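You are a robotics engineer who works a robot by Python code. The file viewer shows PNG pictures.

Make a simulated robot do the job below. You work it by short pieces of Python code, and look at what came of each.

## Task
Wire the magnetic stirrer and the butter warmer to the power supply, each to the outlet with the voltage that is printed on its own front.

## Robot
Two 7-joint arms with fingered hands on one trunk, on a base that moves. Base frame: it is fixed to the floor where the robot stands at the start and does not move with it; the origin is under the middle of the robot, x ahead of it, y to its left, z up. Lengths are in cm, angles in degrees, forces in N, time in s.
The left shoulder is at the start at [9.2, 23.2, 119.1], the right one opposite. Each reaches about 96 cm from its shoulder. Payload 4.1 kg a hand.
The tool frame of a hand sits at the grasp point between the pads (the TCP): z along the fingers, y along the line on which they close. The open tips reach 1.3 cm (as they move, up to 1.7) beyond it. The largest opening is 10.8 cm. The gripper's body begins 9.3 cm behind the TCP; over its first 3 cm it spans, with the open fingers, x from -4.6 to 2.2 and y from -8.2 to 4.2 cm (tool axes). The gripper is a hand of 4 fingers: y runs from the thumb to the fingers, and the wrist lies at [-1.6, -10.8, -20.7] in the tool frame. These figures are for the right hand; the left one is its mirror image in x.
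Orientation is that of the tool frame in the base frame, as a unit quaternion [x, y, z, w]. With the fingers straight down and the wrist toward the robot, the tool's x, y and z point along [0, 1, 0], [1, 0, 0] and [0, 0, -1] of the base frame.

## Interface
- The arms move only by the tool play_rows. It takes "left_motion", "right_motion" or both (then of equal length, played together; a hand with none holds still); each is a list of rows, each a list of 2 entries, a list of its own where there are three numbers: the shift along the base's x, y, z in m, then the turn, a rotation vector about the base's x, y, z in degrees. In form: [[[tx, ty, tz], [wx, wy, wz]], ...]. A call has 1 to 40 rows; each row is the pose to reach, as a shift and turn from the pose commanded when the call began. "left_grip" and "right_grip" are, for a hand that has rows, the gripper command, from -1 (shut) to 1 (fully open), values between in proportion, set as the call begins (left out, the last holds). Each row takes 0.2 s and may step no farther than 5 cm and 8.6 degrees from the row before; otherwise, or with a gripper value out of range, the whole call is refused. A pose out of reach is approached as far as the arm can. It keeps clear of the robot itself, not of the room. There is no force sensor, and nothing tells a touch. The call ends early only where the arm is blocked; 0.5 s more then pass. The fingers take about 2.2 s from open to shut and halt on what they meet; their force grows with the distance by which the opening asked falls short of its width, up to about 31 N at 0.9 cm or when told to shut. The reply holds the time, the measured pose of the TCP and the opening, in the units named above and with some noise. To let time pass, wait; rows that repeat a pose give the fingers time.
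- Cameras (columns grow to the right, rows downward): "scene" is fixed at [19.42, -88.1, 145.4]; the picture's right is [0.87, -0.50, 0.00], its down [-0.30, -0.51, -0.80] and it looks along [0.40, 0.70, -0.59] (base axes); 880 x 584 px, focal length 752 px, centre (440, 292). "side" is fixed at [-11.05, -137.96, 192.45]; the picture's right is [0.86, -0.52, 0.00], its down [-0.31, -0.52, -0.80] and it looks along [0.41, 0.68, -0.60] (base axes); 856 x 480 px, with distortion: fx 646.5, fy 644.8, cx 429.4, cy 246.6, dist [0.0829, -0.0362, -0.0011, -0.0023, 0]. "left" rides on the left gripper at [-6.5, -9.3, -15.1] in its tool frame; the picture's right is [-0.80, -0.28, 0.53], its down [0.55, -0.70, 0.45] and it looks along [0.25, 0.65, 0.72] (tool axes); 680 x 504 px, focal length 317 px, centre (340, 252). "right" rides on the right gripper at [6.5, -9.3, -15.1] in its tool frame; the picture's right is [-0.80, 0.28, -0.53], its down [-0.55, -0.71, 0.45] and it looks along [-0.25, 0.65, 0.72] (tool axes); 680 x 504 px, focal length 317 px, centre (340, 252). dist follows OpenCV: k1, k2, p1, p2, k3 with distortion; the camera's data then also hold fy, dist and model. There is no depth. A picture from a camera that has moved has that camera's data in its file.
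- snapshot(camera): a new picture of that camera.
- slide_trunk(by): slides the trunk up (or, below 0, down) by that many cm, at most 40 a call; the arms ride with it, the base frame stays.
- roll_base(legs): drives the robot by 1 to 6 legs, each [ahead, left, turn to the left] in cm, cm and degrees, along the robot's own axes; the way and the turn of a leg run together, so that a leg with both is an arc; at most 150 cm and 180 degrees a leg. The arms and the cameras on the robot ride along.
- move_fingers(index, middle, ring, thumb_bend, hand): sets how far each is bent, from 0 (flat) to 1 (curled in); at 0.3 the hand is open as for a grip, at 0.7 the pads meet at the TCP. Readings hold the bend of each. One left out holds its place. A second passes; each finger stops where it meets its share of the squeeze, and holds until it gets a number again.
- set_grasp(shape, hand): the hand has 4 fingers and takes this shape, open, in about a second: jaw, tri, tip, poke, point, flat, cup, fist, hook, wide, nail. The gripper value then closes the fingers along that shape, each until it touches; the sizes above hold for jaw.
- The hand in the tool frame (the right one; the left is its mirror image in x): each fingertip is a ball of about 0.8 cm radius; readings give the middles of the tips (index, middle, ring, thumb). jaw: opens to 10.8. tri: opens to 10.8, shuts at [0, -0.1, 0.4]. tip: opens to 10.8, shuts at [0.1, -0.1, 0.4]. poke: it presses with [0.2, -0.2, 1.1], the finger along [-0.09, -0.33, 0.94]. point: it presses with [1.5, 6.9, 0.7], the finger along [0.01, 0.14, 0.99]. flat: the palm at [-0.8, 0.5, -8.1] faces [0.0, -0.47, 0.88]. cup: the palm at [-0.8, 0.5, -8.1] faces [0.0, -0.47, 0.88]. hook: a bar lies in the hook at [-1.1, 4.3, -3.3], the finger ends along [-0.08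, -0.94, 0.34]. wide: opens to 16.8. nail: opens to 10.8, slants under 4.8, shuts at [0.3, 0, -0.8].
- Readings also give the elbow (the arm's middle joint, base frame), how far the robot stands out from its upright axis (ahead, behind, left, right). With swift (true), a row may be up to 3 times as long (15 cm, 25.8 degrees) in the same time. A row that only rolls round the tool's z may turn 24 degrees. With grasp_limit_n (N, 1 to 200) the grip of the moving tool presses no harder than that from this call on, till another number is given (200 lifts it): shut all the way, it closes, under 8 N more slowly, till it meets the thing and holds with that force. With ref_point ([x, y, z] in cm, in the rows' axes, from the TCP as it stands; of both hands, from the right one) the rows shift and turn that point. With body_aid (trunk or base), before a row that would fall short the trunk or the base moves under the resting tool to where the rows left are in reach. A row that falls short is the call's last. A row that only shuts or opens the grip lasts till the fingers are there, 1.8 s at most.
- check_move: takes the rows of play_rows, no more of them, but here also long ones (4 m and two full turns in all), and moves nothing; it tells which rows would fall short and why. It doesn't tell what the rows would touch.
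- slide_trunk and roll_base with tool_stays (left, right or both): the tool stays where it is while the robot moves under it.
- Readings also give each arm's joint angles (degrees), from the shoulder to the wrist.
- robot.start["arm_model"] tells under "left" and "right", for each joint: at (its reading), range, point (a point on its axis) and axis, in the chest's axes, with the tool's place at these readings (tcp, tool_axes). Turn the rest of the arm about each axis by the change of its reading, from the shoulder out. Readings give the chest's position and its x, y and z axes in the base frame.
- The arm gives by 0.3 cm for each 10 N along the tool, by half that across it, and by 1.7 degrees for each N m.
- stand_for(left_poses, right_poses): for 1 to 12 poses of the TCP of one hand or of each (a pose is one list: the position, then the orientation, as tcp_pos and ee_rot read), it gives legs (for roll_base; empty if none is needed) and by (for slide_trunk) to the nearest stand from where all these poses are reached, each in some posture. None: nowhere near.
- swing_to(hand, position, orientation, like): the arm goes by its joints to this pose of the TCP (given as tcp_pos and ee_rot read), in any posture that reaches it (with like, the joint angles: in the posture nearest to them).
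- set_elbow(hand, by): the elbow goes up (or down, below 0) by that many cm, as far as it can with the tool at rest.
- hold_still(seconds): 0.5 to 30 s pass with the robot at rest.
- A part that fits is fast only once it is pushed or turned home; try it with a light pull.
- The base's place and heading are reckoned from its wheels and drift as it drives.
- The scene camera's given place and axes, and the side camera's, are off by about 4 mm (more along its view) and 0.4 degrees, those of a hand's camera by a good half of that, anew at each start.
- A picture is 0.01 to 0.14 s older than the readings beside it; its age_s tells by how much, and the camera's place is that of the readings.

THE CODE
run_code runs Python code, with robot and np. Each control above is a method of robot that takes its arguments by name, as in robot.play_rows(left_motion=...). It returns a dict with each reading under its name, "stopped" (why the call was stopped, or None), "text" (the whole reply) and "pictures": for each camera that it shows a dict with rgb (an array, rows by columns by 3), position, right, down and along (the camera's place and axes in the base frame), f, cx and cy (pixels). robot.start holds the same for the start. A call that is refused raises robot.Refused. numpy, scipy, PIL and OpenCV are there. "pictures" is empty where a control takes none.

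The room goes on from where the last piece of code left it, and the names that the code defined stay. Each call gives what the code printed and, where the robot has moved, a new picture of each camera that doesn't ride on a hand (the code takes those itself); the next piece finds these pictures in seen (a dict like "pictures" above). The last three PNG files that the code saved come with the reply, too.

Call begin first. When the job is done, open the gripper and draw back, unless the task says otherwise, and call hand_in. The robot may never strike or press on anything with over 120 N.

Request:
begin()

```text
The code runs in /workdir/runs/start0.
time_s: 0.0
left_tcp_pos: [67.04, -6.79, 110.7]
left_ee_rot: [0.706, 0.708, 0.0, -0.001]
left_width: 10.76
left_shape: jaw
left_bend: [0.3, 0.3, 0.3, 0.3]
left_fingertips: [[-0.89, 6.13, 0.42], [0.96, 6.09, 0.41], [2.82, 6.21, -0.01], [0.69, -6.08, 0.2]]
left_joint angles: [94.0, 29.8, -67.8, 99.2, 61.2, -93.2, 86.3]
left_elbow: [47.0, 27.22, 124.63]
right_tcp_pos: [44.43, -50.87, 107.71]
right_ee_rot: [0.707, 0.707, 0.0, -0.002]
right_width: 10.8
right_shape: jaw
right_bend: [0.3, 0.3, 0.3, 0.3]
right_fingertips: [[0.91, 6.11, 0.37], [-0.92, 6.25, 0.45], [-2.81, 6.26, 0.01], [-0.76, -6.07, 0.17]]
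right_joint angles: [11.8, 144.9, -49.8, 122.6, -4.9, 13.3, 129.6]
right_elbow: [5.28, -47.95, 146.94]
trunk travel left (down, up): [-67.5, 26.5]
robot x, y, heading: [0.17, 0.16, -0.2]
stands out: [75.3, 28.9, 33.0, 62.3]
chest position: [0.36, -0.36, 116.77]
chest axes: [[1.0, 0.0, -0.0034], [0.0, 1.0, 0.0019], [0.0034, -0.0019, 1.0]]
at 0 s; pictures: scene, side
```

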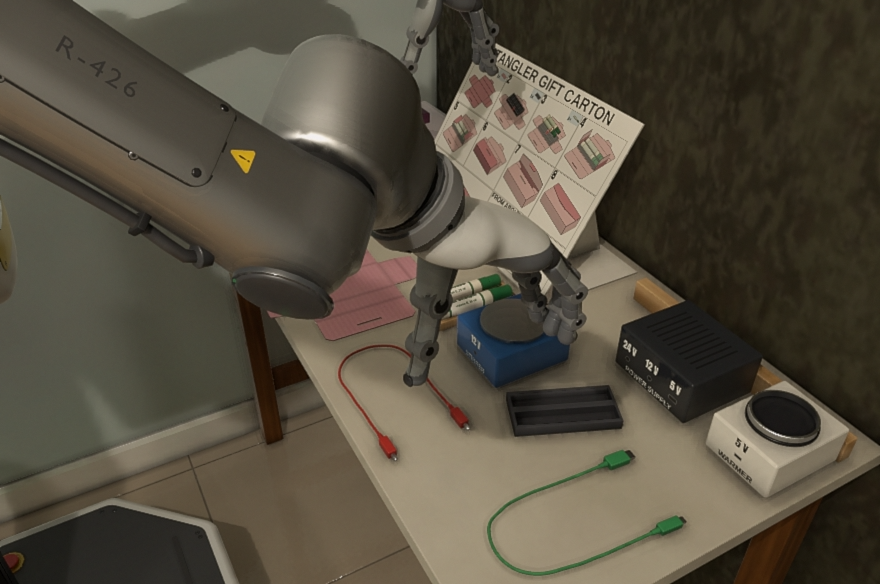

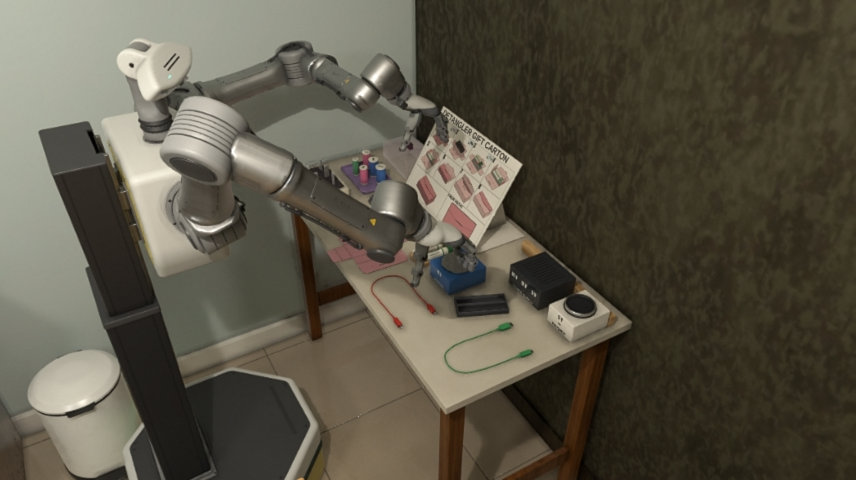

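```python
from PIL import Image
import cv2, json
print(robot.start.keys())
print(robot.start['arm_model'])
r=robot.snapshot(camera='right'); print(r['text'])
def save(p,name,scale=1,box=None):
    im=Image.fromarray(p['rgb'] if isinstance(p,dict) else p)
    if box: im=im.crop(box)
    if scale!=1: im=im.resize((int(im.width*scale),int(im.height*scale)),Image.LANCZOS)
    im.save(name)
save(r['pictures']['right'],'r.png',1.5)
print({k:v for k,v in r['pictures']['right'].items() if k!='rgb'})
l=robot.snapshot(camera='left')
save(l['pictures']['left'],'l.png',1.5)
s=robot.snapshot(camera='scene')
save(s['pictures']['scene'],'s.png',2.5,(320,260,880,584))
print({k:v for k,v in s['pictures']['scene'].items() if k!='rgb'})
```

```text
dict_keys(['stopped', 'text', 'time_s', 'left_tcp_pos', 'left_ee_rot', 'left_width', 'left_shape', 'left_bend', 'left_fingertips', 'left_joint angles', 'left_elbow', 'right_tcp_pos', 'right_ee_rot', 'right_width', 'right_shape', 'right_bend', 'right_fingertips', 'right_joint angles', 'right_elbow', 'trunk travel left (down, up)', 'robot x, y, heading', 'stands out', 'chest position', 'chest axes', 'pictures', 'arm_model'])
{'left': {'at': [94.03, 29.85, -67.82, 99.22, 61.21, -93.23, 86.34], 'range': [[-66.0, 170.0], [-23.0, 147.0], [-147.0, 147.0], [2.0, 144.0], [-164.0, 164.0], [-115.0, 115.0], [-172.0, 172.0]], 'point': [[6.61, 16.78, 0.02], [8.77, 23.46, 2.24], [19.94, 25.64, 3.77], [46.57, 27.62, 7.68], [49.87, 17.2, 9.06], [55.44, -4.73, 14.94], [58.77, -4.74, 10.56]], 'axis': [[0.001, -0.9559, -0.2937], [-0.0735, -0.293, 0.9533], [-0.9728, -0.1894, -0.1332], [0.1509, -0.0825, -0.9851], [-0.0175, 0.9961, -0.0861], [-0.7935, -0.0662, -0.605], [-0.6064, 0.0016, 0.7952]], 'slides': [False, False, False, False, False, False, False], 'tcp': [66.38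, -6.4, -5.69], 'tool_axes': [[-0.001, 1.0, -0.0027], [1.0, 0.001, 0.0057], [0.0057, -0.0027, -1.0]]}, 'right': {'at': [11.81, 144.87, -49.78, 122.59, -4.93, 13.3, 129.61], 'range': [[-66.0, 170.0], [-23.0, 147.0], [-147.0, 147.0], [2.0, 144.0], [-164.0, 164.0], [-115.0, 115.0], [-172.0, 172.0]], 'point': [[6.61, -16.35, 0.08], [7.05, -23.69, 0.14], [5.58, -30.33, 9.4], [4.54, -47.65, 30.07], [12.95, -52.07, 24.48], [32.8, -51.93, 12.14], [36.14, -51.94, 7.77]], 'axis': [[-0.001, -0.9548, 0.2973], [-0.9782, -0.0609, -0.1988], [-0.1279, -0.5777, 0.8062], [0.641, 0.5721, 0.5116], [0.7065, -0.1794, -0.6846], [0.6129, 0.6387, 0.4652], [0.6062, -0.0025, -0.7953]], 'slides': [False, False, False, False, False, False, False], 'tcp': [43.74, -50.37, -8.5], 'tool_axes': [[0.0004, 1.0, -0.0028], [1.0, -0.0003, 0.0055], [0.0055, -0.0028, -1.0]]}}
taken
{'position': array([ 35.23, -44.42, 123.02]), 'right': array([ 0.284 , -0.7979,  0.5318]), 'down': array([-0.7063, -0.5491, -0.4468]), 'along': array([ 0.6485, -0.2487, -0.7194]), 'f': 317.1, 'cx': 340.0, 'cy': 252.0, 'age_s': 0.041}
{'position': array([ 19.42, -88.1 , 145.4 ]), 'right': array([ 0.8671, -0.4982,  0.    ]), 'down': array([-0.2957, -0.5147, -0.8048]), 'along': array([ 0.4009,  0.6978, -0.5936]), 'f': 752.3, 'cx': 440.0, 'cy': 292.0, 'age_s': 0.08}
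at 0 s; pictures: r.png, l.png, s.png
```

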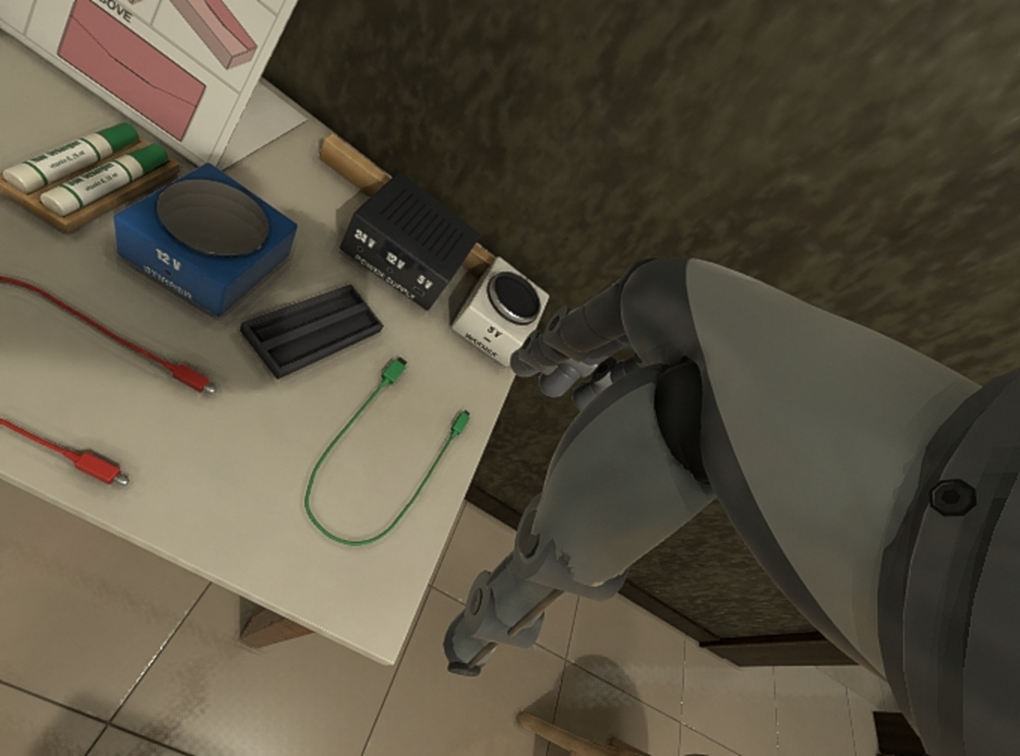

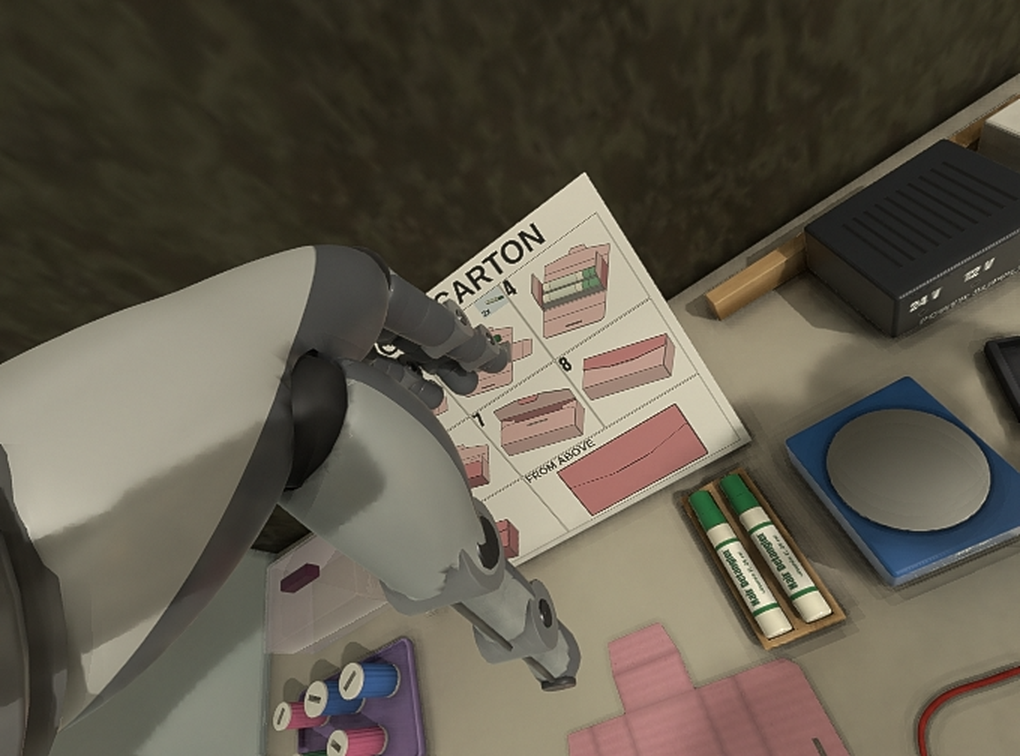

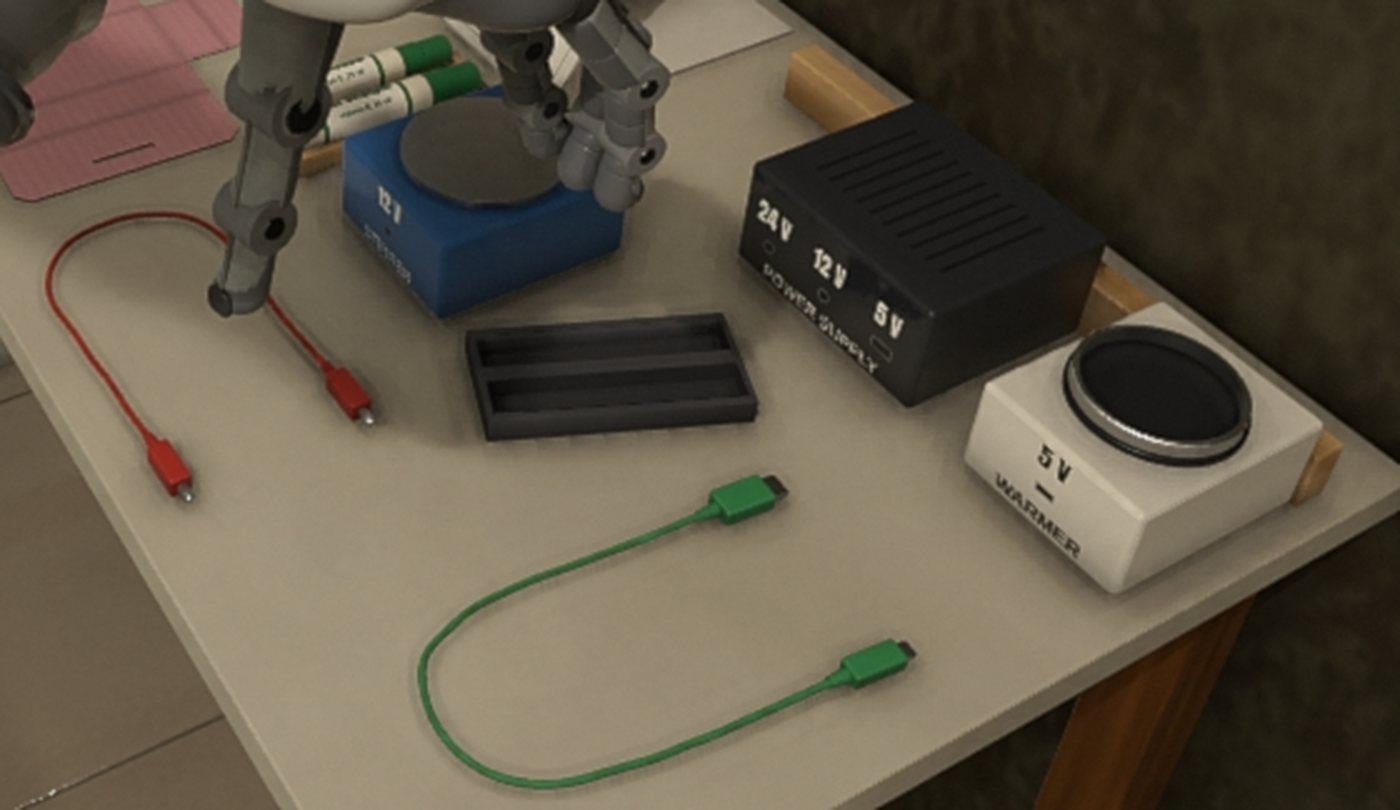

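```python
from scipy.spatial.transform import Rotation as Rot
np.set_printoptions(precision=3,suppress=True,linewidth=150)
def ray(p,u,v):
    if 'dist' in p and p['dist'] is not None:
        K=np.array([[p['f'],0,p['cx']],[0,p.get('fy',p['f']),p['cy']],[0,0,1.]])
        x,y=cv2.undistortPoints(np.array([[[u,v]]],float),K,np.array(p['dist'],float))[0,0]
    else:
        x=(u-p['cx'])/p['f']; y=(v-p['cy'])/p['f']
    d=np.array(p['along'])+x*np.array(p['right'])+y*np.array(p['down'])
    return np.array(p['position'],float),d/np.linalg.norm(d)
def proj(p,X):
    d=np.array(X,float)-p['position']
    z=d@p['along']; x=d@p['right']/z; y=d@p['down']/z
    if 'dist' in p and p['dist'] is not None:
        k1,k2,p1,p2,k3=p['dist']; r2=x*x+y*y; s=1+k1*r2+k2*r2*r2+k3*r2**3
        x,y=x*s+2*p1*x*y+p2*(r2+2*x*x), y*s+p1*(r2+2*y*y)+2*p2*x*y
        return np.array([p['cx']+p['f']*x,p['cy']+p['fy']*y]).T
    return np.array([p['cx']+p['f']*x,p['cy']+p['f']*y]).T
def tri(obs):
    A=np.zeros((3,3));b=np.zeros(3)
    for p,u,v in obs:
        o,d=ray(p,u,v); M=np.eye(3)-np.outer(d,d); A+=M;b+=M@o
    X=np.linalg.solve(A,b)
    return X,[np.round(proj(p,X)-[u,v],1).tolist() for p,u,v in obs]
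def onz(p,u,v,z):
    o,d=ray(p,u,v); return o+d*(z-o[2])/d[2]
S0=s['pictures']['scene'];R0=r['pictures']['right'];L0=l['pictures']['left']
def sc(u,v): return (S0,320+u/2.5,260+v/2.5)
def rc(u,v): return (R0,u/1.5,v/1.5)
def lc(u,v): return (L0,u/1.5,v/1.5)
for n,o in dict(gA=[sc(745,497),rc(394,372)],gC=[sc(875,662),rc(460,424)],r1=[sc(348,393),rc(190,377)],r2=[sc(170,465),rc(97,467)],
  o24=[sc(768,246),rc(360,250)],o12=[sc(823,296),rc(390,270)],o5=[sc(880,348),rc(418,291)],w=[sc(1045,492),rc(487,339)],st=[sc(388,231),rc(168,272)],
  ps_tl=[sc(755,163),rc(354,215),lc(893,291)],ps_bl=[sc(740,255),rc(340,249),lc(895,336)],ps_br=[sc(908,405),rc(427,309)],
  st_br=[sc(441,316),rc(217,316)],st_tl=[sc(345,143),rc(115,213),lc(893,583)],tray=[sc(487,439),rc(277,379)],tray2=[sc(755,420),rc(381,329)]).items():
    print(n,*tri(o))
```

```text
gA [ 67.139 -46.98   77.25 ] [[0.0, -0.0], [-0.0, 0.0]]
gC [ 66.181 -56.692  76.899] [[0.3, -0.3], [-0.2, 0.2]]
r1 [ 54.439 -32.2    77.58 ] [[1.1, -0.6], [-1.0, 0.9]]
r2 [ 44.696 -32.121  77.638] [[1.8, -0.5], [-2.1, 1.4]]
o24 [ 77.739 -35.871  79.628] [[-0.4, 0.6], [0.2, -0.5]]
o12 [ 77.988 -39.939  79.362] [[0.1, -0.1], [-0.1, 0.1]]
o5 [ 77.999 -44.063  79.17 ] [[0.1, -0.1], [-0.0, 0.1]]
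w [ 78.088 -54.657  79.063] [[0.4, -0.6], [-0.2, 0.4]]
st [ 60.919 -25.279  80.119] [[0.3, -0.3], [-0.3, 0.3]]
ps_tl [ 79.385 -33.062  82.546] [[3.3, 0.9], [-0.2, -3.0], [2.7, 4.0]]
ps_bl [ 79.11  -33.15   76.259] [[1.5, 0.7], [-1.1, -1.1], [1.2, 0.4]]
ps_br [ 78.334 -46.26   76.996] [[0.3, -0.4], [-0.2, 0.3]]
st_br [ 61.21  -29.995  77.657] [[-0.2, 0.1], [0.1, -0.1]]
st_tl [ 62.115 -18.875  81.104] [[0.4, 0.1], [-6.1, 0.1], [0.2, -5.7]]
tray [ 58.884 -37.82   77.125] [[0.6, -0.4], [-0.5, 0.5]]
tray2 [ 71.397 -43.061  76.793] [[1.1, -1.2], [-0.6, 1.0]]
at 0 s; pictures: none, as the robot has not moved
```

```python
for n,uv in dict(fr=(436,584),br=(880,462),fl=(270,315)).items(): print(n,onz(S0,*uv,76.4))
print('corner',onz(R0,392/1.5,664/1.5,76.4))
ims=[]
Z=[[0,0,0],[0,0,0]]
for sh in ['tip','nail']:
    a=robot.set_grasp(shape=sh,hand='right'); print(sh,a['right_fingertips'],a['right_bend'],a['right_width'])
    for g in [-0.5,-0.75]:
        a=robot.play_rows(right_motion=[Z]*3,right_grip=g); a=robot.hold_still(seconds=1.5); print(g,a['right_fingertips'],a['right_bend'],a['right_width'],a['right_tcp_pos'])
    p=robot.snapshot(camera='right')['pictures']['right']; q=robot.snapshot(camera='scene')['pictures']['scene']
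    ims.append(np.hstack([p['rgb'],cv2.resize(q['rgb'][180:432,340:640],(600,504),interpolation=cv2.INTER_CUBIC)]))
save(np.vstack(ims),'a.png')
print(a['text'])
```

```text
fr [ 40.86  -49.968  76.4  ]
br [ 94.271 -62.287  76.4  ]
fl [41.287  0.593 76.4  ]
corner [ 41.614 -60.276  76.4  ]
tip [[0.12, 6.14, 0.33], [-0.97, -0.42, -4.53], [-2.65, -0.81, -5.7], [-0.76, -6.07, 0.17]] [0.31, 0.9, 0.93, 0.31] 9.99
-0.5 [[0.01, 2.01, 0.51], [-0.92, -0.39, -5.17], [-2.64, -0.87, -5.85], [-0.05, -2.16, 0.32]] [0.59, 0.93, 0.95, 0.6] 2.57 [44.41, -50.61, 108.03]
-0.75 [[0.16, 1.42, 0.49], [-0.92, -0.39, -5.17], [-2.66, -0.79, -5.99], [-0.02, -1.53, 0.38]] [0.64, 0.93, 0.95, 0.65] 1.17 [44.41, -50.61, 108.03]
nail [[0.02, 6.12, 0.3], [-0.92, -0.39, -5.17], [-2.66, -0.79, -5.99], [-0.7, -5.93, 0.25]] [0.31, 0.93, 0.95, 0.31] 10.07
-0.5 [[0.05, 2.21, -0.83], [-0.92, -0.39, -5.17], [-2.7, -0.83, -6.02], [0.02, -2.21, -0.9]] [0.68, 0.93, 0.95, 0.3] 2.8 [44.41, -50.61, 108.03]
-0.75 [[0.17, 1.49, -0.66], [-0.92, -0.39, -5.17], [-2.7, -0.83, -6.02], [0.19, -1.45, -0.94]] [0.71, 0.93, 0.95, 0.3] 1.41 [44.41, -50.61, 108.03]
time_s: 16.8
left_tcp_pos: [67.03, -6.68, 110.61]
left_ee_rot: [0.706, 0.708, 0.0, -0.001]
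left_width: 10.76
left_shape: jaw
left_bend: [0.3, 0.3, 0.3, 0.3]
left_fingertips: [[-0.89, 6.13, 0.42], [0.96, 6.09, 0.41], [2.82, 6.21, -0.01], [0.69, -6.08, 0.2]]
left_joint angles: [94.1, 29.8, -67.8, 99.2, 61.3, -93.3, 86.4]
left_elbow: [47.0, 27.22, 124.63]
right_tcp_pos: [44.41, -50.61, 108.03]
right_ee_rot: [0.707, 0.707, 0.0, -0.002]
right_width: 1.41
right_shape: nail
right_bend: [0.71, 0.93, 0.95, 0.3]
right_fingertips: [[0.17, 1.49, -0.66], [-0.92, -0.39, -5.17], [-2.7, -0.83, -6.02], [0.19, -1.45, -0.94]]
right_joint angles: [12.0, 145.2, -49.9, 122.8, -4.8, 13.5, 129.7]
right_elbow: [4.77, -47.78, 146.93]
trunk travel left (down, up): [-67.5, 26.5]
robot x, y, heading: [0.17, 0.16, -0.2]
stands out: [75.3, 28.9, 33.0, 62.2]
chest position: [0.36, -0.36, 116.77]
chest axes: [[1.0, 0.0, -0.0033], [0.0, 1.0, 0.0019], [0.0033, -0.0019, 1.0]]
at 17 s; pictures: scene, side, a.png
```

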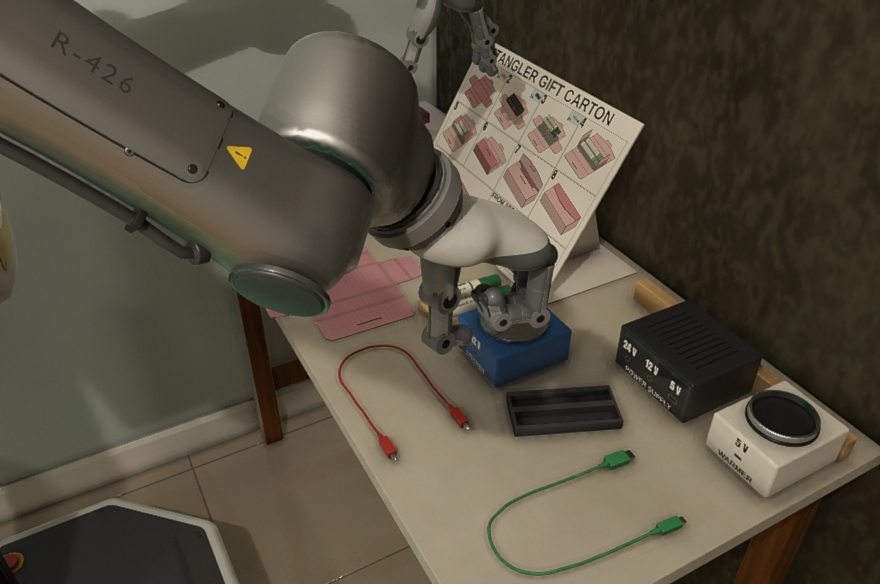

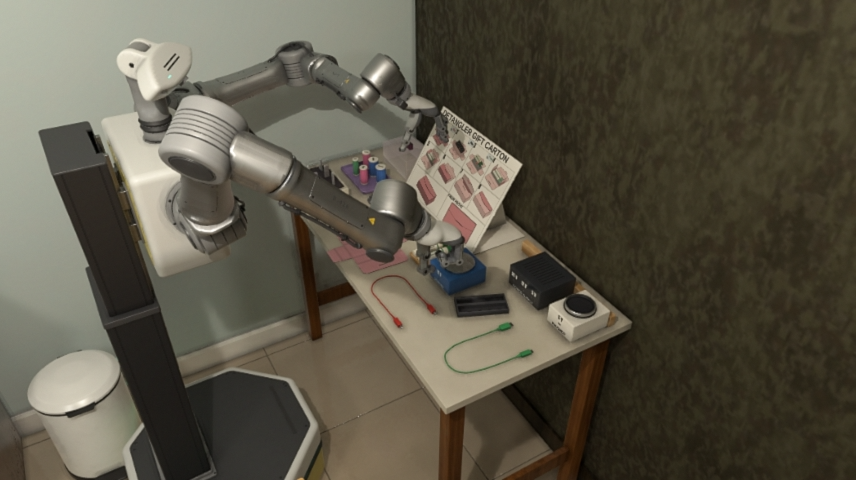

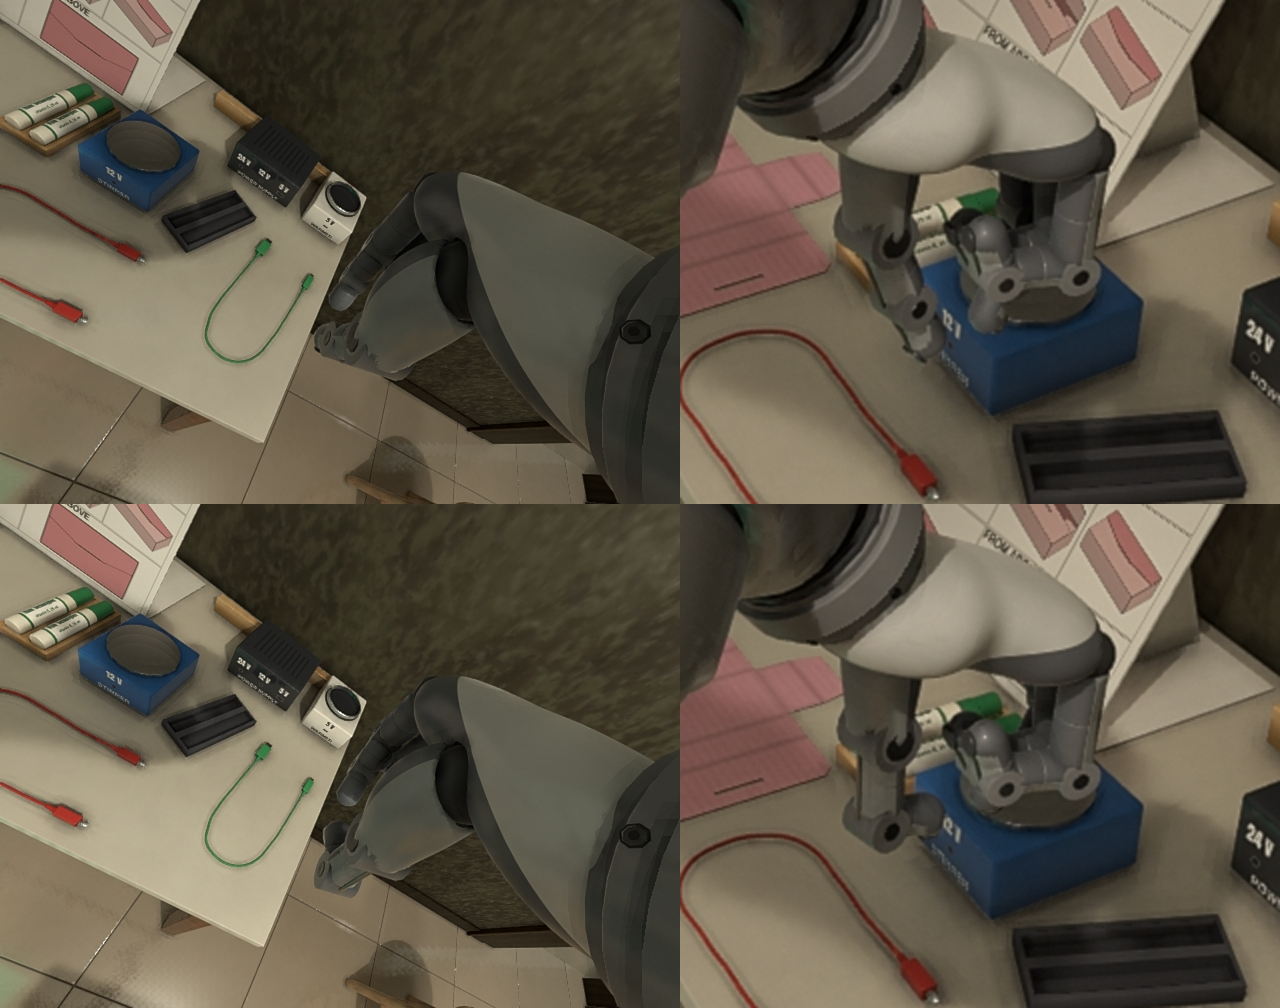

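```python
print('board TR',tri([(S0,643,124),lc(585,173)]))
print('board BR',tri([rc(215,163),lc(751,442)]))
print('floor thing',onz(R0,520/1.5,717/1.5,0),onz(R0,520/1.5,717/1.5,40),onz(R0,702/1.5,650/1.5,0),'leg',onz(R0,245/1.5,645/1.5,0))
def Rdown(yaw):  # yaw 0: tool y along +x base
    return Rot.from_euler('z',yaw,degrees=True)*Rot.from_matrix(np.array([[0,1,0],[1,0,0],[0,0,-1.]]).T)
def P(pos,R): return list(map(float,pos))+list(map(float,R.as_quat()))
rp=[P([77,-55,79.2],Rdown(90)),P([77,-40,79.2],Rdown(90)),P([60,-25,79.2],Rdown(90)),P([54,-32,77],Rdown(10)),P([45,-32,77],Rdown(10)),P([66,-56,77],Rdown(90))]
print(robot.stand_for(right_poses=rp)['text'])
lp=[P([77,-55,79.2],Rdown(-90)),P([77,-40,79.2],Rdown(-90)),P([60,-25,79.2],Rdown(-90)),P([66,-56,77],Rdown(-90))]
print(robot.stand_for(left_poses=lp)['text'])
save(seen['side'],'a.png',2)
```

```text
board TR (array([ 92.295, -17.611, 102.438]), [[0.3, -0.4], [0.3, 0.5]])
board BR (array([ 77.316, -17.446,  77.247]), [[-4.3, 0.6], [0.2, -4.5]])
floor thing [  53.334 -123.124    0.   ] [ 47.447 -97.534  40.   ] [  93.362 -187.594    0.   ] leg [ 44.341 -55.337   0.   ]
legs: [[30.0, -15.0, 0.0]]
by: 10.0
legs: [[37.5, -22.5, 0.0]]
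by: 0.0
at 17 s; pictures: scene, side, a.png
```

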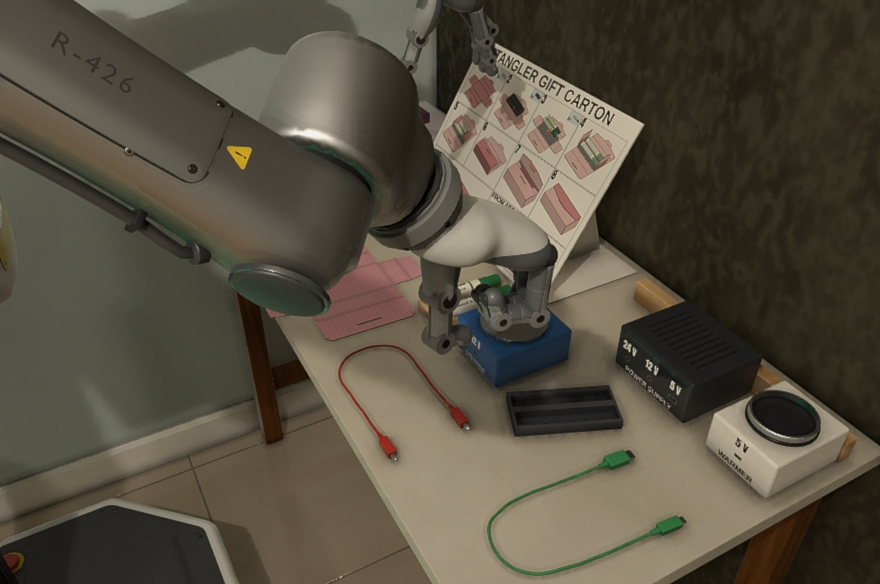

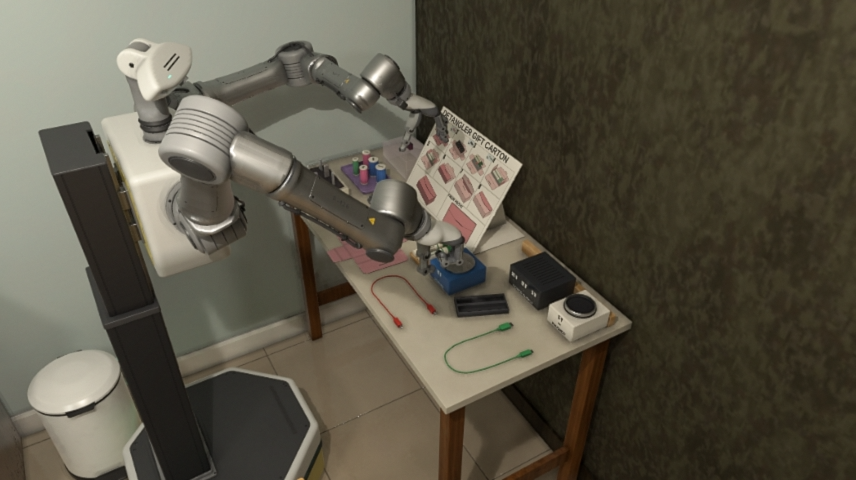

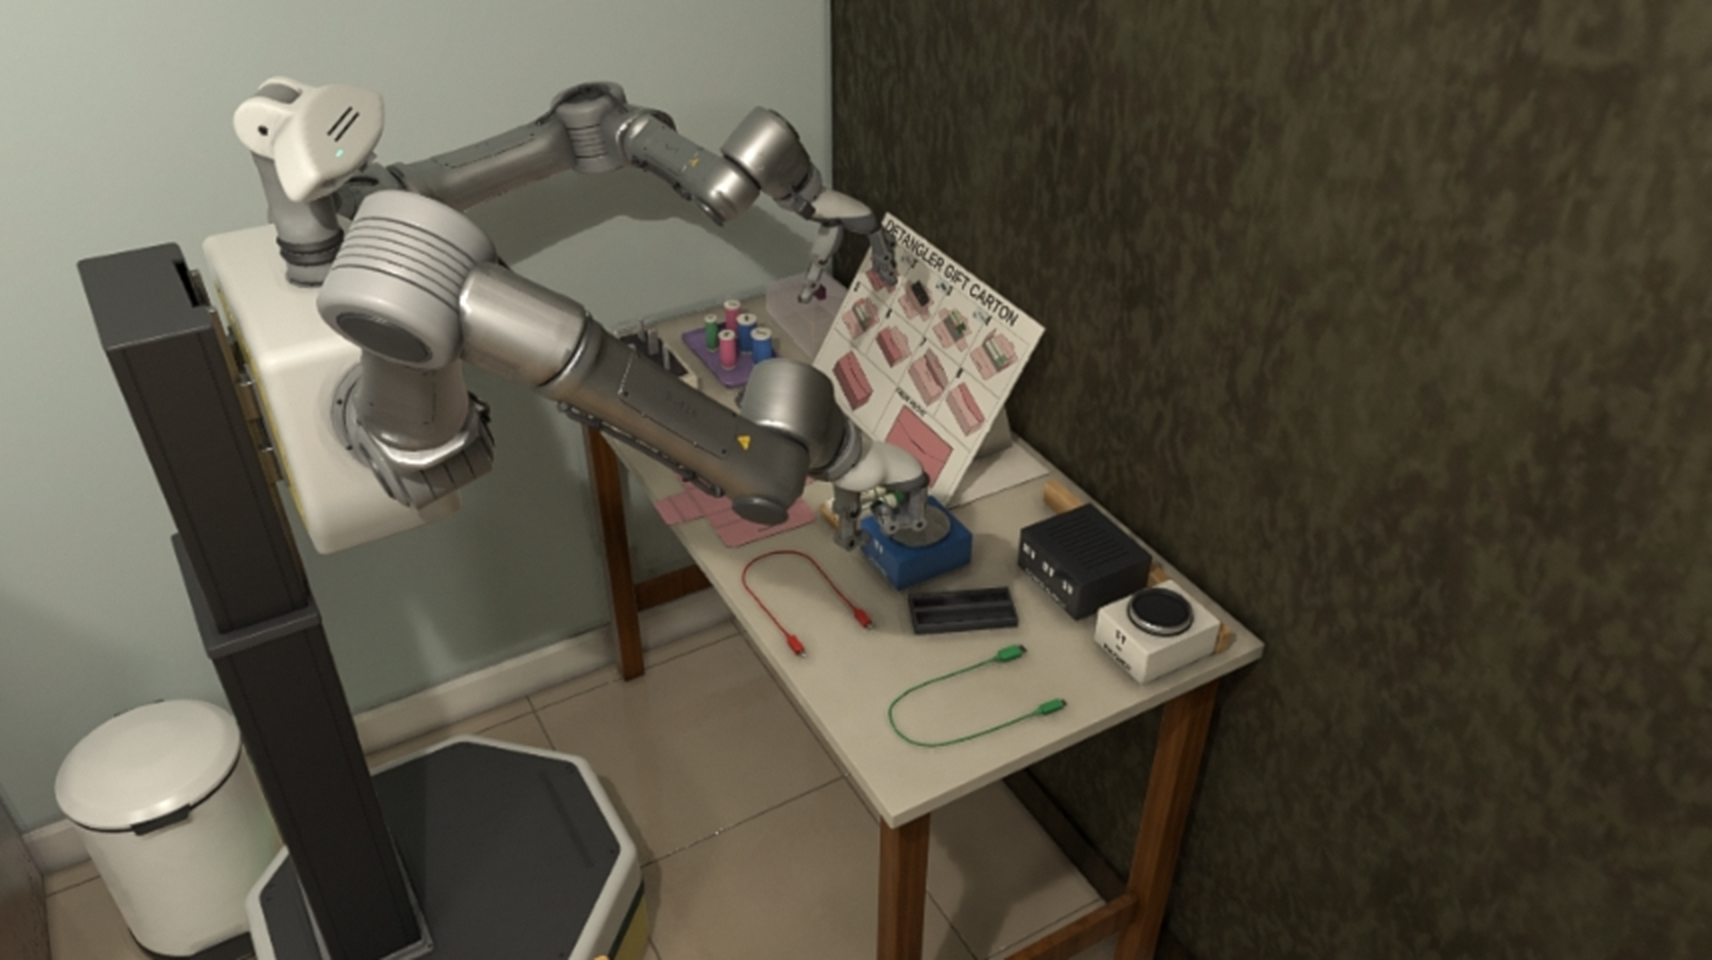

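```python
from scipy.optimize import least_squares
AM=robot.start['arm_model']
def rotm(a,t):
    a=np.asarray(a,float);a=a/np.linalg.norm(a);K=np.array([[0,-a[2],a[1]],[a[2],0,-a[0]],[-a[1],a[0],0]])
    return np.eye(3)+np.sin(t)*K+(1-np.cos(t))*K@K
def fk(h,q,chest=None):
    m=AM[h];R=np.eye(3);t=np.zeros(3);pts=[];ax=[]
    for i in range(7):
        p=np.array(m['point'][i]);a=np.array(m['axis'][i])
        pts.append(R@p+t);ax.append(R@a)
        Ri=rotm(a,np.radians(q[i]-m['at'][i]));t=R@(p-Ri@p)+t;R=R@Ri
    pos=R@np.array(m['tcp'])+t;Rt=R@np.array(m['tool_axes']).T
    pts=np.array(pts);ax=np.array(ax)
    if chest is not None:
        c,Rc=chest;pos=Rc@pos+c;Rt=Rc@Rt;pts=pts@Rc.T+c;ax=ax@Rc.T
    return pos,Rt,pts,ax
def chest_of(a): return np.array(a['chest position']),np.array(a['chest axes']).T
print(fk('right',a['right_joint angles'],chest_of(a))[:2])
def ik(h,pos,R,chest,q0=None,n=1,wm=0.02):
    rg=np.array(AM[h]['range']);mid=rg.mean(1);half=(rg[:,1]-rg[:,0])/2
    Rm=R.as_matrix() if hasattr(R,'as_matrix') else R
    out=[]
    for k in range(n):
        q=np.array(q0,float) if (q0 is not None and k==0) else mid+half*np.random.uniform(-.7,.7,7)
        for it in range(80):
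            p,Rt,pts,ax=fk(h,q,chest)
            e=np.r_[pos-p,20*Rot.from_matrix(Rm@Rt.T).as_rotvec()]
            J=np.vstack([np.cross(ax,p-pts).T,20*ax.T])
            Ji=J.T@np.linalg.inv(J@J.T+(4 if it<65 else .1)*np.eye(6))
            u=(q-mid)/half
            g=-u**5*(0.3 if it<65 else 0)
            dq=Ji@e+(np.eye(7)-np.linalg.pinv(J)@J)@g
            dq*=min(1,0.3/np.abs(dq).max())
            q=np.clip(q+np.degrees(dq),rg[:,0],rg[:,1])
        err=np.linalg.norm(e);mar=np.minimum(q-rg[:,0],rg[:,1]-q).min()
        if err<0.1: out.append((mar,q,pts[3]))
    out.sort(key=lambda x:-x[0])
    return out
import time;t0=time.time()
def Rg(yaw,tilt=0,h='right'):
    # tilt>0 leans the hand back (toward the cable) about the pinch axis
    return Rdown(yaw)*Rot.from_euler('y',(-tilt if h=='right' else tilt),degrees=True)
print(Rg(90,30).as_matrix(),Rg(-90,30,'left').as_matrix())
c0,Rc0=chest_of(a)
for h,base in [('right',(25,-15,0)),('right',(20,-15,0)),('right',(25,-20,0)),('left',(25,-20,0))]:
  for dz in [0,10]:
    ch=(c0+[base[0],base[1],dz],Rc0)
    for tilt in [0,25]:
        res=[]
        sg=1 if h=='right' else -1
        for pos,yaw in [([77,-55,79.2],0),([77,-40,79.2],0),([60,-25,79.2],0),([54,-32,77],-80),([45,-32,77],-80),([66,-56,77],0)]:
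            o=ik(h,np.array(pos),Rg(sg*90+yaw,tilt,h),ch,n=3)
            res.append(round(o[0][0]) if o else None)
        print(h,base,dz,tilt,res)
print(time.time()-t0)
```

```text
(array([ 43.944, -50.591, 108.167]), array([[ 0.002,  1.   ,  0.001],
       [ 1.   , -0.001,  0.001],
       [ 0.001,  0.001, -1.   ]]))
[[-0.866  0.     0.5  ]
 [ 0.     1.    -0.   ]
 [-0.5    0.    -0.866]] [[ 0.866  0.     0.5  ]
 [ 0.    -1.     0.   ]
 [ 0.5    0.    -0.866]]
right (25, -15, 0) 0 0 [54, 30, None, None, None, 28]
right (25, -15, 0) 0 25 [49, 37, None, 5, 2, 41]
right (25, -15, 0) 10 0 [44, 39, 31, None, 6, 38]
right (25, -15, 0) 10 25 [39, 49, 7, 20, 18, 50]
right (20, -15, 0) 0 0 [42, 61, 28, None, None, 55]
right (20, -15, 0) 0 25 [57, 47, 8, 8, None, 37]
right (20, -15, 0) 10 0 [45, 67, 24, 12, 9, 61]
right (20, -15, 0) 10 25 [67, 58, 26, 22, 18, 57]
right (25, -20, 0) 0 0 [8, 49, 5, None, None, 42]
right (25, -20, 0) 0 25 [23, 36, 7, 10, 8, 12]
right (25, -20, 0) 10 0 [47, 1, 21, 12, 11, 54]
right (25, -20, 0) 10 25 [57, 26, 20, 24, 22, 23]
left (25, -20, 0) 0 0 [16, 39, 25, 35, 28, 16]
left (25, -20, 0) 0 25 [13, 35, 5, 42, 32, 14]
left (25, -20, 0) 10 0 [7, 33, 24, None, 31, 10]
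left (25, -20, 0) 10 25 [12, 30, 18, 43, None, 0]
13.598464727401733
at 17 s; pictures: none, as the robot has not moved
```

```python
ST={'a':a}
def upd(a): ST['a']=a; return a
def pose(h,a=None):
    a=a or ST['a']; return np.array(a[h+'_tcp_pos'],float),Rot.from_quat(a[h+'_ee_rot'])
def rows_for(dp,dR,step=3.0,astep=6.0,nmin=1):
    rv=dR.as_rotvec(degrees=True) if dR is not None else np.zeros(3)
    n=max(nmin,int(np.ceil(np.linalg.norm(dp)/step)),int(np.ceil(np.linalg.norm(rv)/astep)))
    return [[(np.array(dp)*(i/n)/100).tolist(),(rv*(i/n)).tolist()] for i in range(1,n+1)]
def brief(h):
    a=ST['a'];p,R=pose(h)
    print(h,'t',a['time_s'],p,'q',a[h+'_ee_rot'],'w',a[h+'_width'],'J',a[h+'_joint angles'],'el',a[h+'_elbow'],'stop',a['stopped'])
def rel(h,dp,dR=None,step=3.0,astep=6.0,nmin=1,show=True,**kw):
    rows=rows_for(np.array(dp,float),dR,step,astep,nmin)
    if 'grip' in kw: kw[h+'_grip']=kw.pop('grip')
    a=upd(robot.play_rows(**{h+'_motion':rows},**kw))
    if show or a['stopped']: brief(h)
    return a
def goto(h,pos,R=None,check=True,**kw):
    p,R0_=pose(h);dR=(R*R0_.inv()) if R is not None else None
    dp=np.array(pos,float)-p
    a=rel(h,dp,dR,**kw)
    e=np.linalg.norm(pose(h)[0]-pos)
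    if e>0.5: print('!! off by',e,a['text'][:300])
    return a
def chk(h,pos,R):
    p,R0_=pose(h)
    t=robot.check_move(**{h+'_motion':rows_for(np.array(pos,float)-p,R*R0_.inv())})['text'];print(t);return t
PICS={}
def snap(cam,name=None):
    a=robot.snapshot(camera=cam);p=a['pictures'][cam]
    if cam in('left','right'): p['tcp']=pose(cam)
    if name: PICS[name]=p
    return p
upd(robot.slide_trunk(by=10));brief('left');brief('right')
goto('left',[42,12,120])
```

```text
left t 18.6 [ 67.14  -6.93 120.5 ] q [0.707, 0.707, 0.0, -0.002] w 10.76 J [94.0, 29.8, -67.8, 99.1, 61.2, -93.2, 86.3] el [46.87, 27.28, 134.02] stop None
right t 18.6 [ 44.47 -50.69 117.83] q [0.707, 0.707, -0.001, -0.003] w 1.41 J [12.1, 145.0, -49.9, 122.8, -5.3, 13.4, 130.0] el [5.36, -48.05, 156.62] stop None
left t 21.0 [ 48.86   6.85 120.31] q [0.706, 0.708, 0.0, 0.0] w 10.79 J [79.8, 46.1, -48.6, 144.1, 70.4, -115.3, 103.0] el [43.57, 40.34, 129.12] stop None
!! off by 8.583600643086793 time_s: 21.0
left_tcp_pos: [48.86, 6.85, 120.31]
left_ee_rot: [0.706, 0.708, 0.0, 0.0]
left_width: 10.79
left_shape: jaw
left_bend: [0.3, 0.3, 0.3, 0.3]
left_fingertips: [[-0.89, 6.13, 0.42], [1.01, 6.19, 0.44], [2.82, 6.21, -0.01], [0.69, -6.08, 0.2]]
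left_joint angles: [79.8, 46.1, -48.6, 144.1, 7
at 21 s; pictures: scene, side
```

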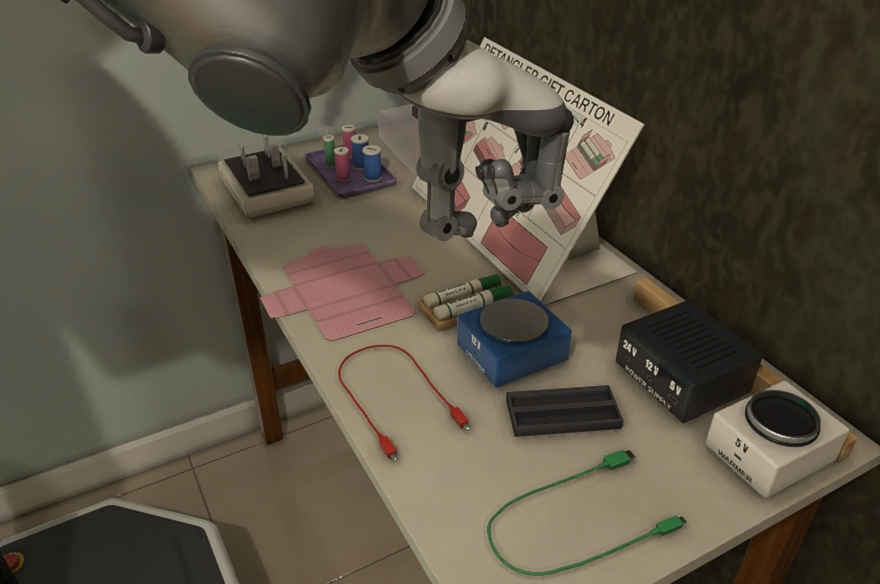

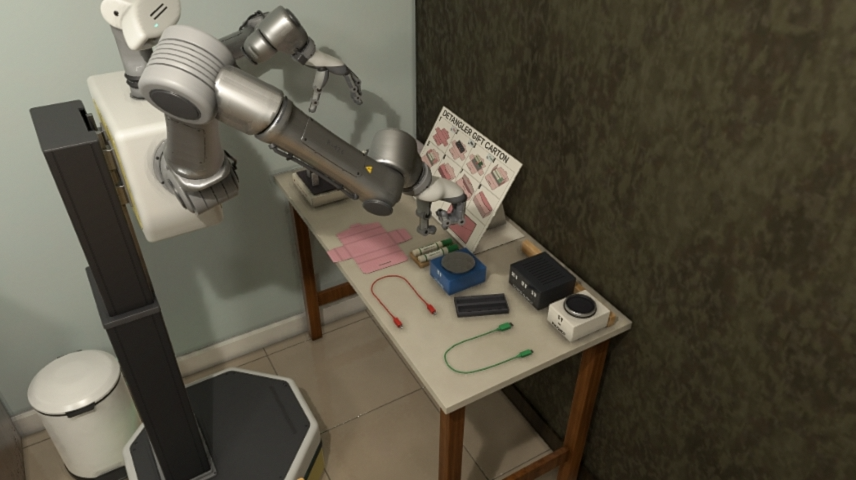

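```python
a=upd(robot.roll_base(legs=[[0,-15,0],[20,0,0]]));print(a['text'])
```

```text
time_s: 24.4
left_tcp_pos: [68.97, -8.61, 120.34]
left_ee_rot: [0.707, 0.707, 0.0, -0.001]
left_width: 10.79
left_shape: jaw
left_bend: [0.3, 0.3, 0.3, 0.3]
left_fingertips: [[-0.89, 6.13, 0.42], [1.01, 6.19, 0.44], [2.82, 6.21, -0.01], [0.69, -6.08, 0.2]]
left_joint angles: [79.9, 46.1, -48.6, 144.0, 70.6, -115.4, 103.1]
left_elbow: [64.17, 24.39, 129.49]
right_tcp_pos: [64.39, -66.23, 117.93]
right_ee_rot: [0.708, 0.706, 0.0, -0.002]
right_width: 1.41
right_shape: nail
right_bend: [0.71, 0.93, 0.95, 0.3]
right_fingertips: [[0.17, 1.49, -0.66], [-0.92, -0.39, -5.17], [-2.7, -0.83, -6.02], [0.19, -1.45, -0.94]]
right_joint angles: [12.2, 145.4, -50.0, 122.5, -4.7, 14.0, 129.7]
right_elbow: [24.83, -63.2, 156.73]
trunk travel left (down, up): [-77.2, 16.8]
robot x, y, heading: [20.01, -15.35, 0.0]
stands out: [57.0, 28.9, 47.9, 62.2]
chest position: [20.54, -15.74, 126.52]
chest axes: [[1.0, -0.0008, -0.0027], [0.0008, 1.0, 0.0011], [0.0027, -0.0011, 1.0]]
at 24 s; pictures: scene, side
```

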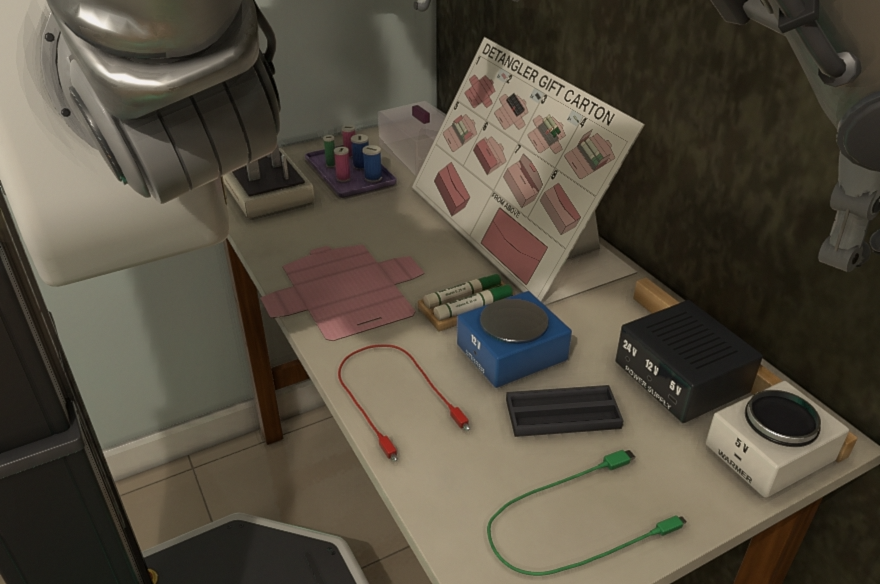

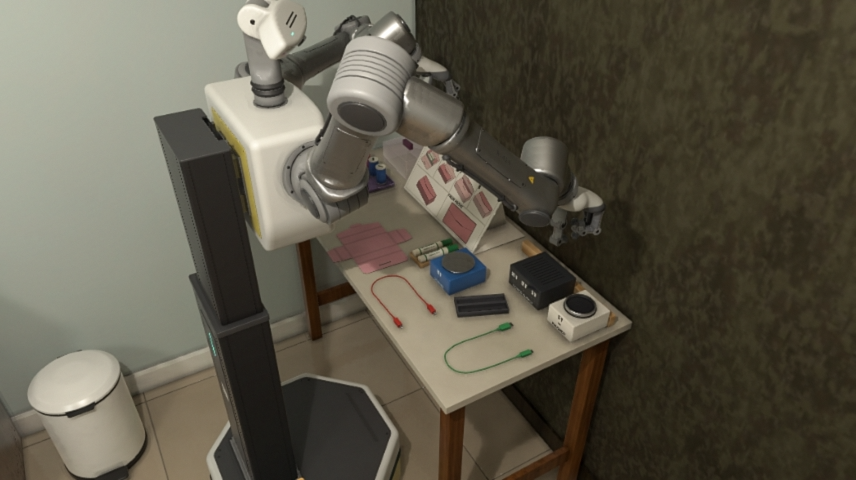

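```python
ch=chest_of(ST['a'])
for pos,R in [([68,-50,95],Rg(90,20)),([76,-44,79.2],Rg(90,20)),([59,-25,79.2],Rg(90,20)),([54,-32,77],Rg(10,20)),([45,-32,77],Rg(10,20))]:
    print(pos)
    o=ik('right',np.array(pos),R,ch,q0=ST['a']['right_joint angles'],n=6)
    for m,q,e in o: print('  ',round(m),np.round(q),np.round(e))
chk('right',[68,-50,95],Rg(90,20))
```

```text
[68, -50, 95]
   37 [ 10.  79. -25. 107. -70.  50.  92.] [ 33. -77. 119.]
   35 [ 26.  90. -53. 109. -55.  36.  82.] [ 36. -77. 127.]
   33 [ 38.  93. -70. 111. -47.  31.  75.] [ 37. -77. 129.]
   33 [ 41.  93. -73. 111. -46.  30.  74.] [ 37. -77. 130.]
   4 [103.   7. 143. 130. 104. 100. -34.] [ 67. -32. 133.]
[76, -44, 79.2]
   58 [ 36.  65. -69.  86. -59.  30.  77.] [ 45. -71. 114.]
   40 [  57.   69. -107.   95.   -9.   13.   38.] [ 51. -70. 122.]
   36 [ 24.  61. -47. 108.  80. -42. -63.] [ 42. -71. 109.]
   36 [ 31.  65. -59. 108.  83. -33. -61.] [ 44. -72. 113.]
   36 [ 34.  67. -64. 108.  83. -30. -61.] [ 45. -72. 114.]
   7 [ 81. -11. 140. 105. 133.  99. -13.] [ 63. -26. 116.]
[59, -25, 79.2]
   15 [ 41.  57. -99. 129.   0. -35.  21.] [ 49. -67. 111.]
   14 [ 33.  56. -88. 130.   8. -39.   8.] [ 46. -68. 108.]
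   13 [ 30.  55. -85. 131.  11. -40.   4.] [ 45. -68. 107.]
   11 [ -0.  34. -45. 133.  30. -65. -40.] [ 29. -59.  94.]
   4 [  90.   31. -137.  131.  160.   48.  -95.] [ 67. -46. 129.]
   4 [  61.   54. -100.  124. -160.   32. -159.] [ 57. -63. 118.]
[54, -32, 77]
   19 [-21.  14. -47. 125. -39. -76.  26.] [ 15. -46.  91.]
   19 [-21.  14. -47. 125. -39. -76.  26.] [ 15. -46.  91.]
   12 [  83.   10. -135.  126. -150.   94.  -39.] [ 66. -34. 120.]
   0 [  -0.   35.  -47.  136.  164.   93. -144.] [ 29. -59.  94.]
[45, -32, 77]
   15 [-28.  24. -58. 129. -49. -77.  39.] [ 10. -52.  94.]
   2 [-51.  -3. -18. 140. 162.  52. 162.] [ -0. -33.  99.]
   2 [-51.  -3. -18. 140. 162.  52. 162.] [ -0. -33.  99.]
every row is in reach
right fingertips at the last pose, as now bent (base frame): [[67.7, -48.5, 95.6], [67.2, -50.4, 100.1], [68.6, -50.8, 101.6], [67.7, -51.5, 95.8]]
at 24 s; pictures: scene, side
```

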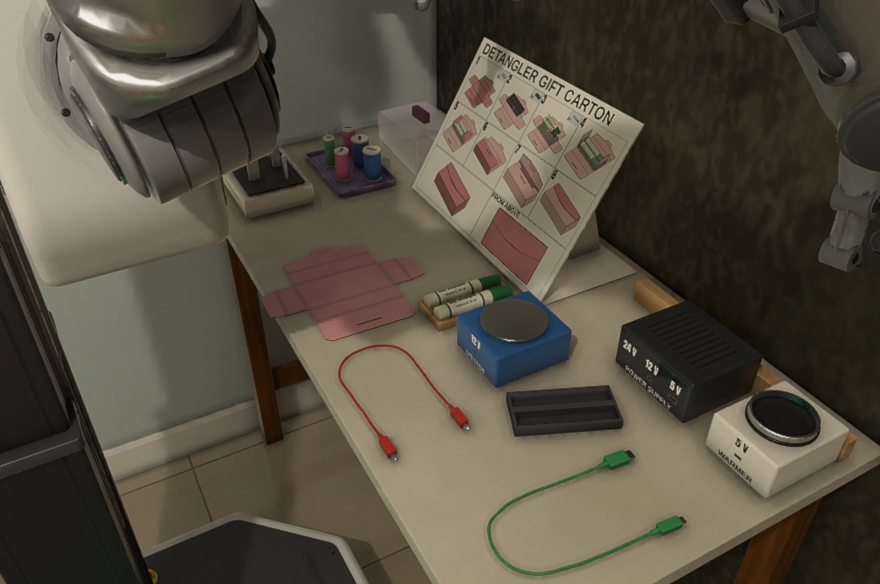

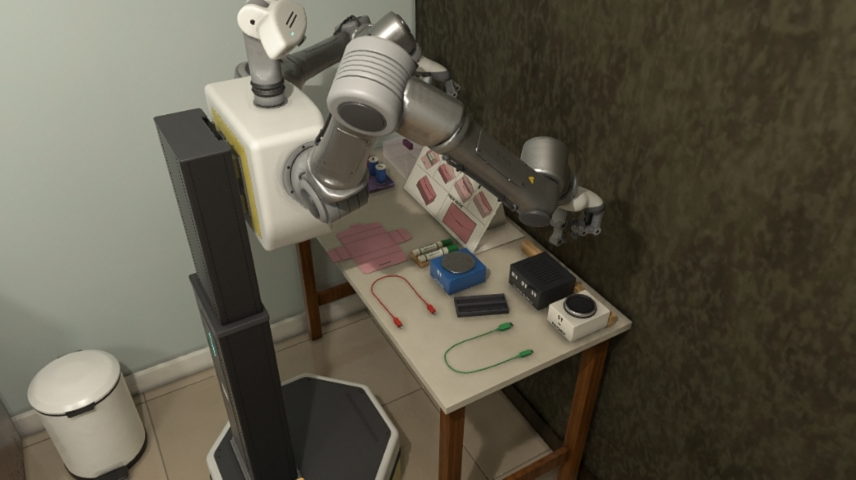

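```python
goto('right',[68,-50,95],Rg(90,20))
p=snap('right','R1');save(p,'a.png',2)
```

```text
right t 28.1 [ 68.04 -49.95  95.06] q [-0.003, 0.984, 0.002, 0.176] w 1.41 J [22.4, 89.8, -47.8, 110.1, -57.2, 37.2, 83.6] el [35.06, -77.13, 125.54] stop None
at 28 s; pictures: scene, side, a.png
```

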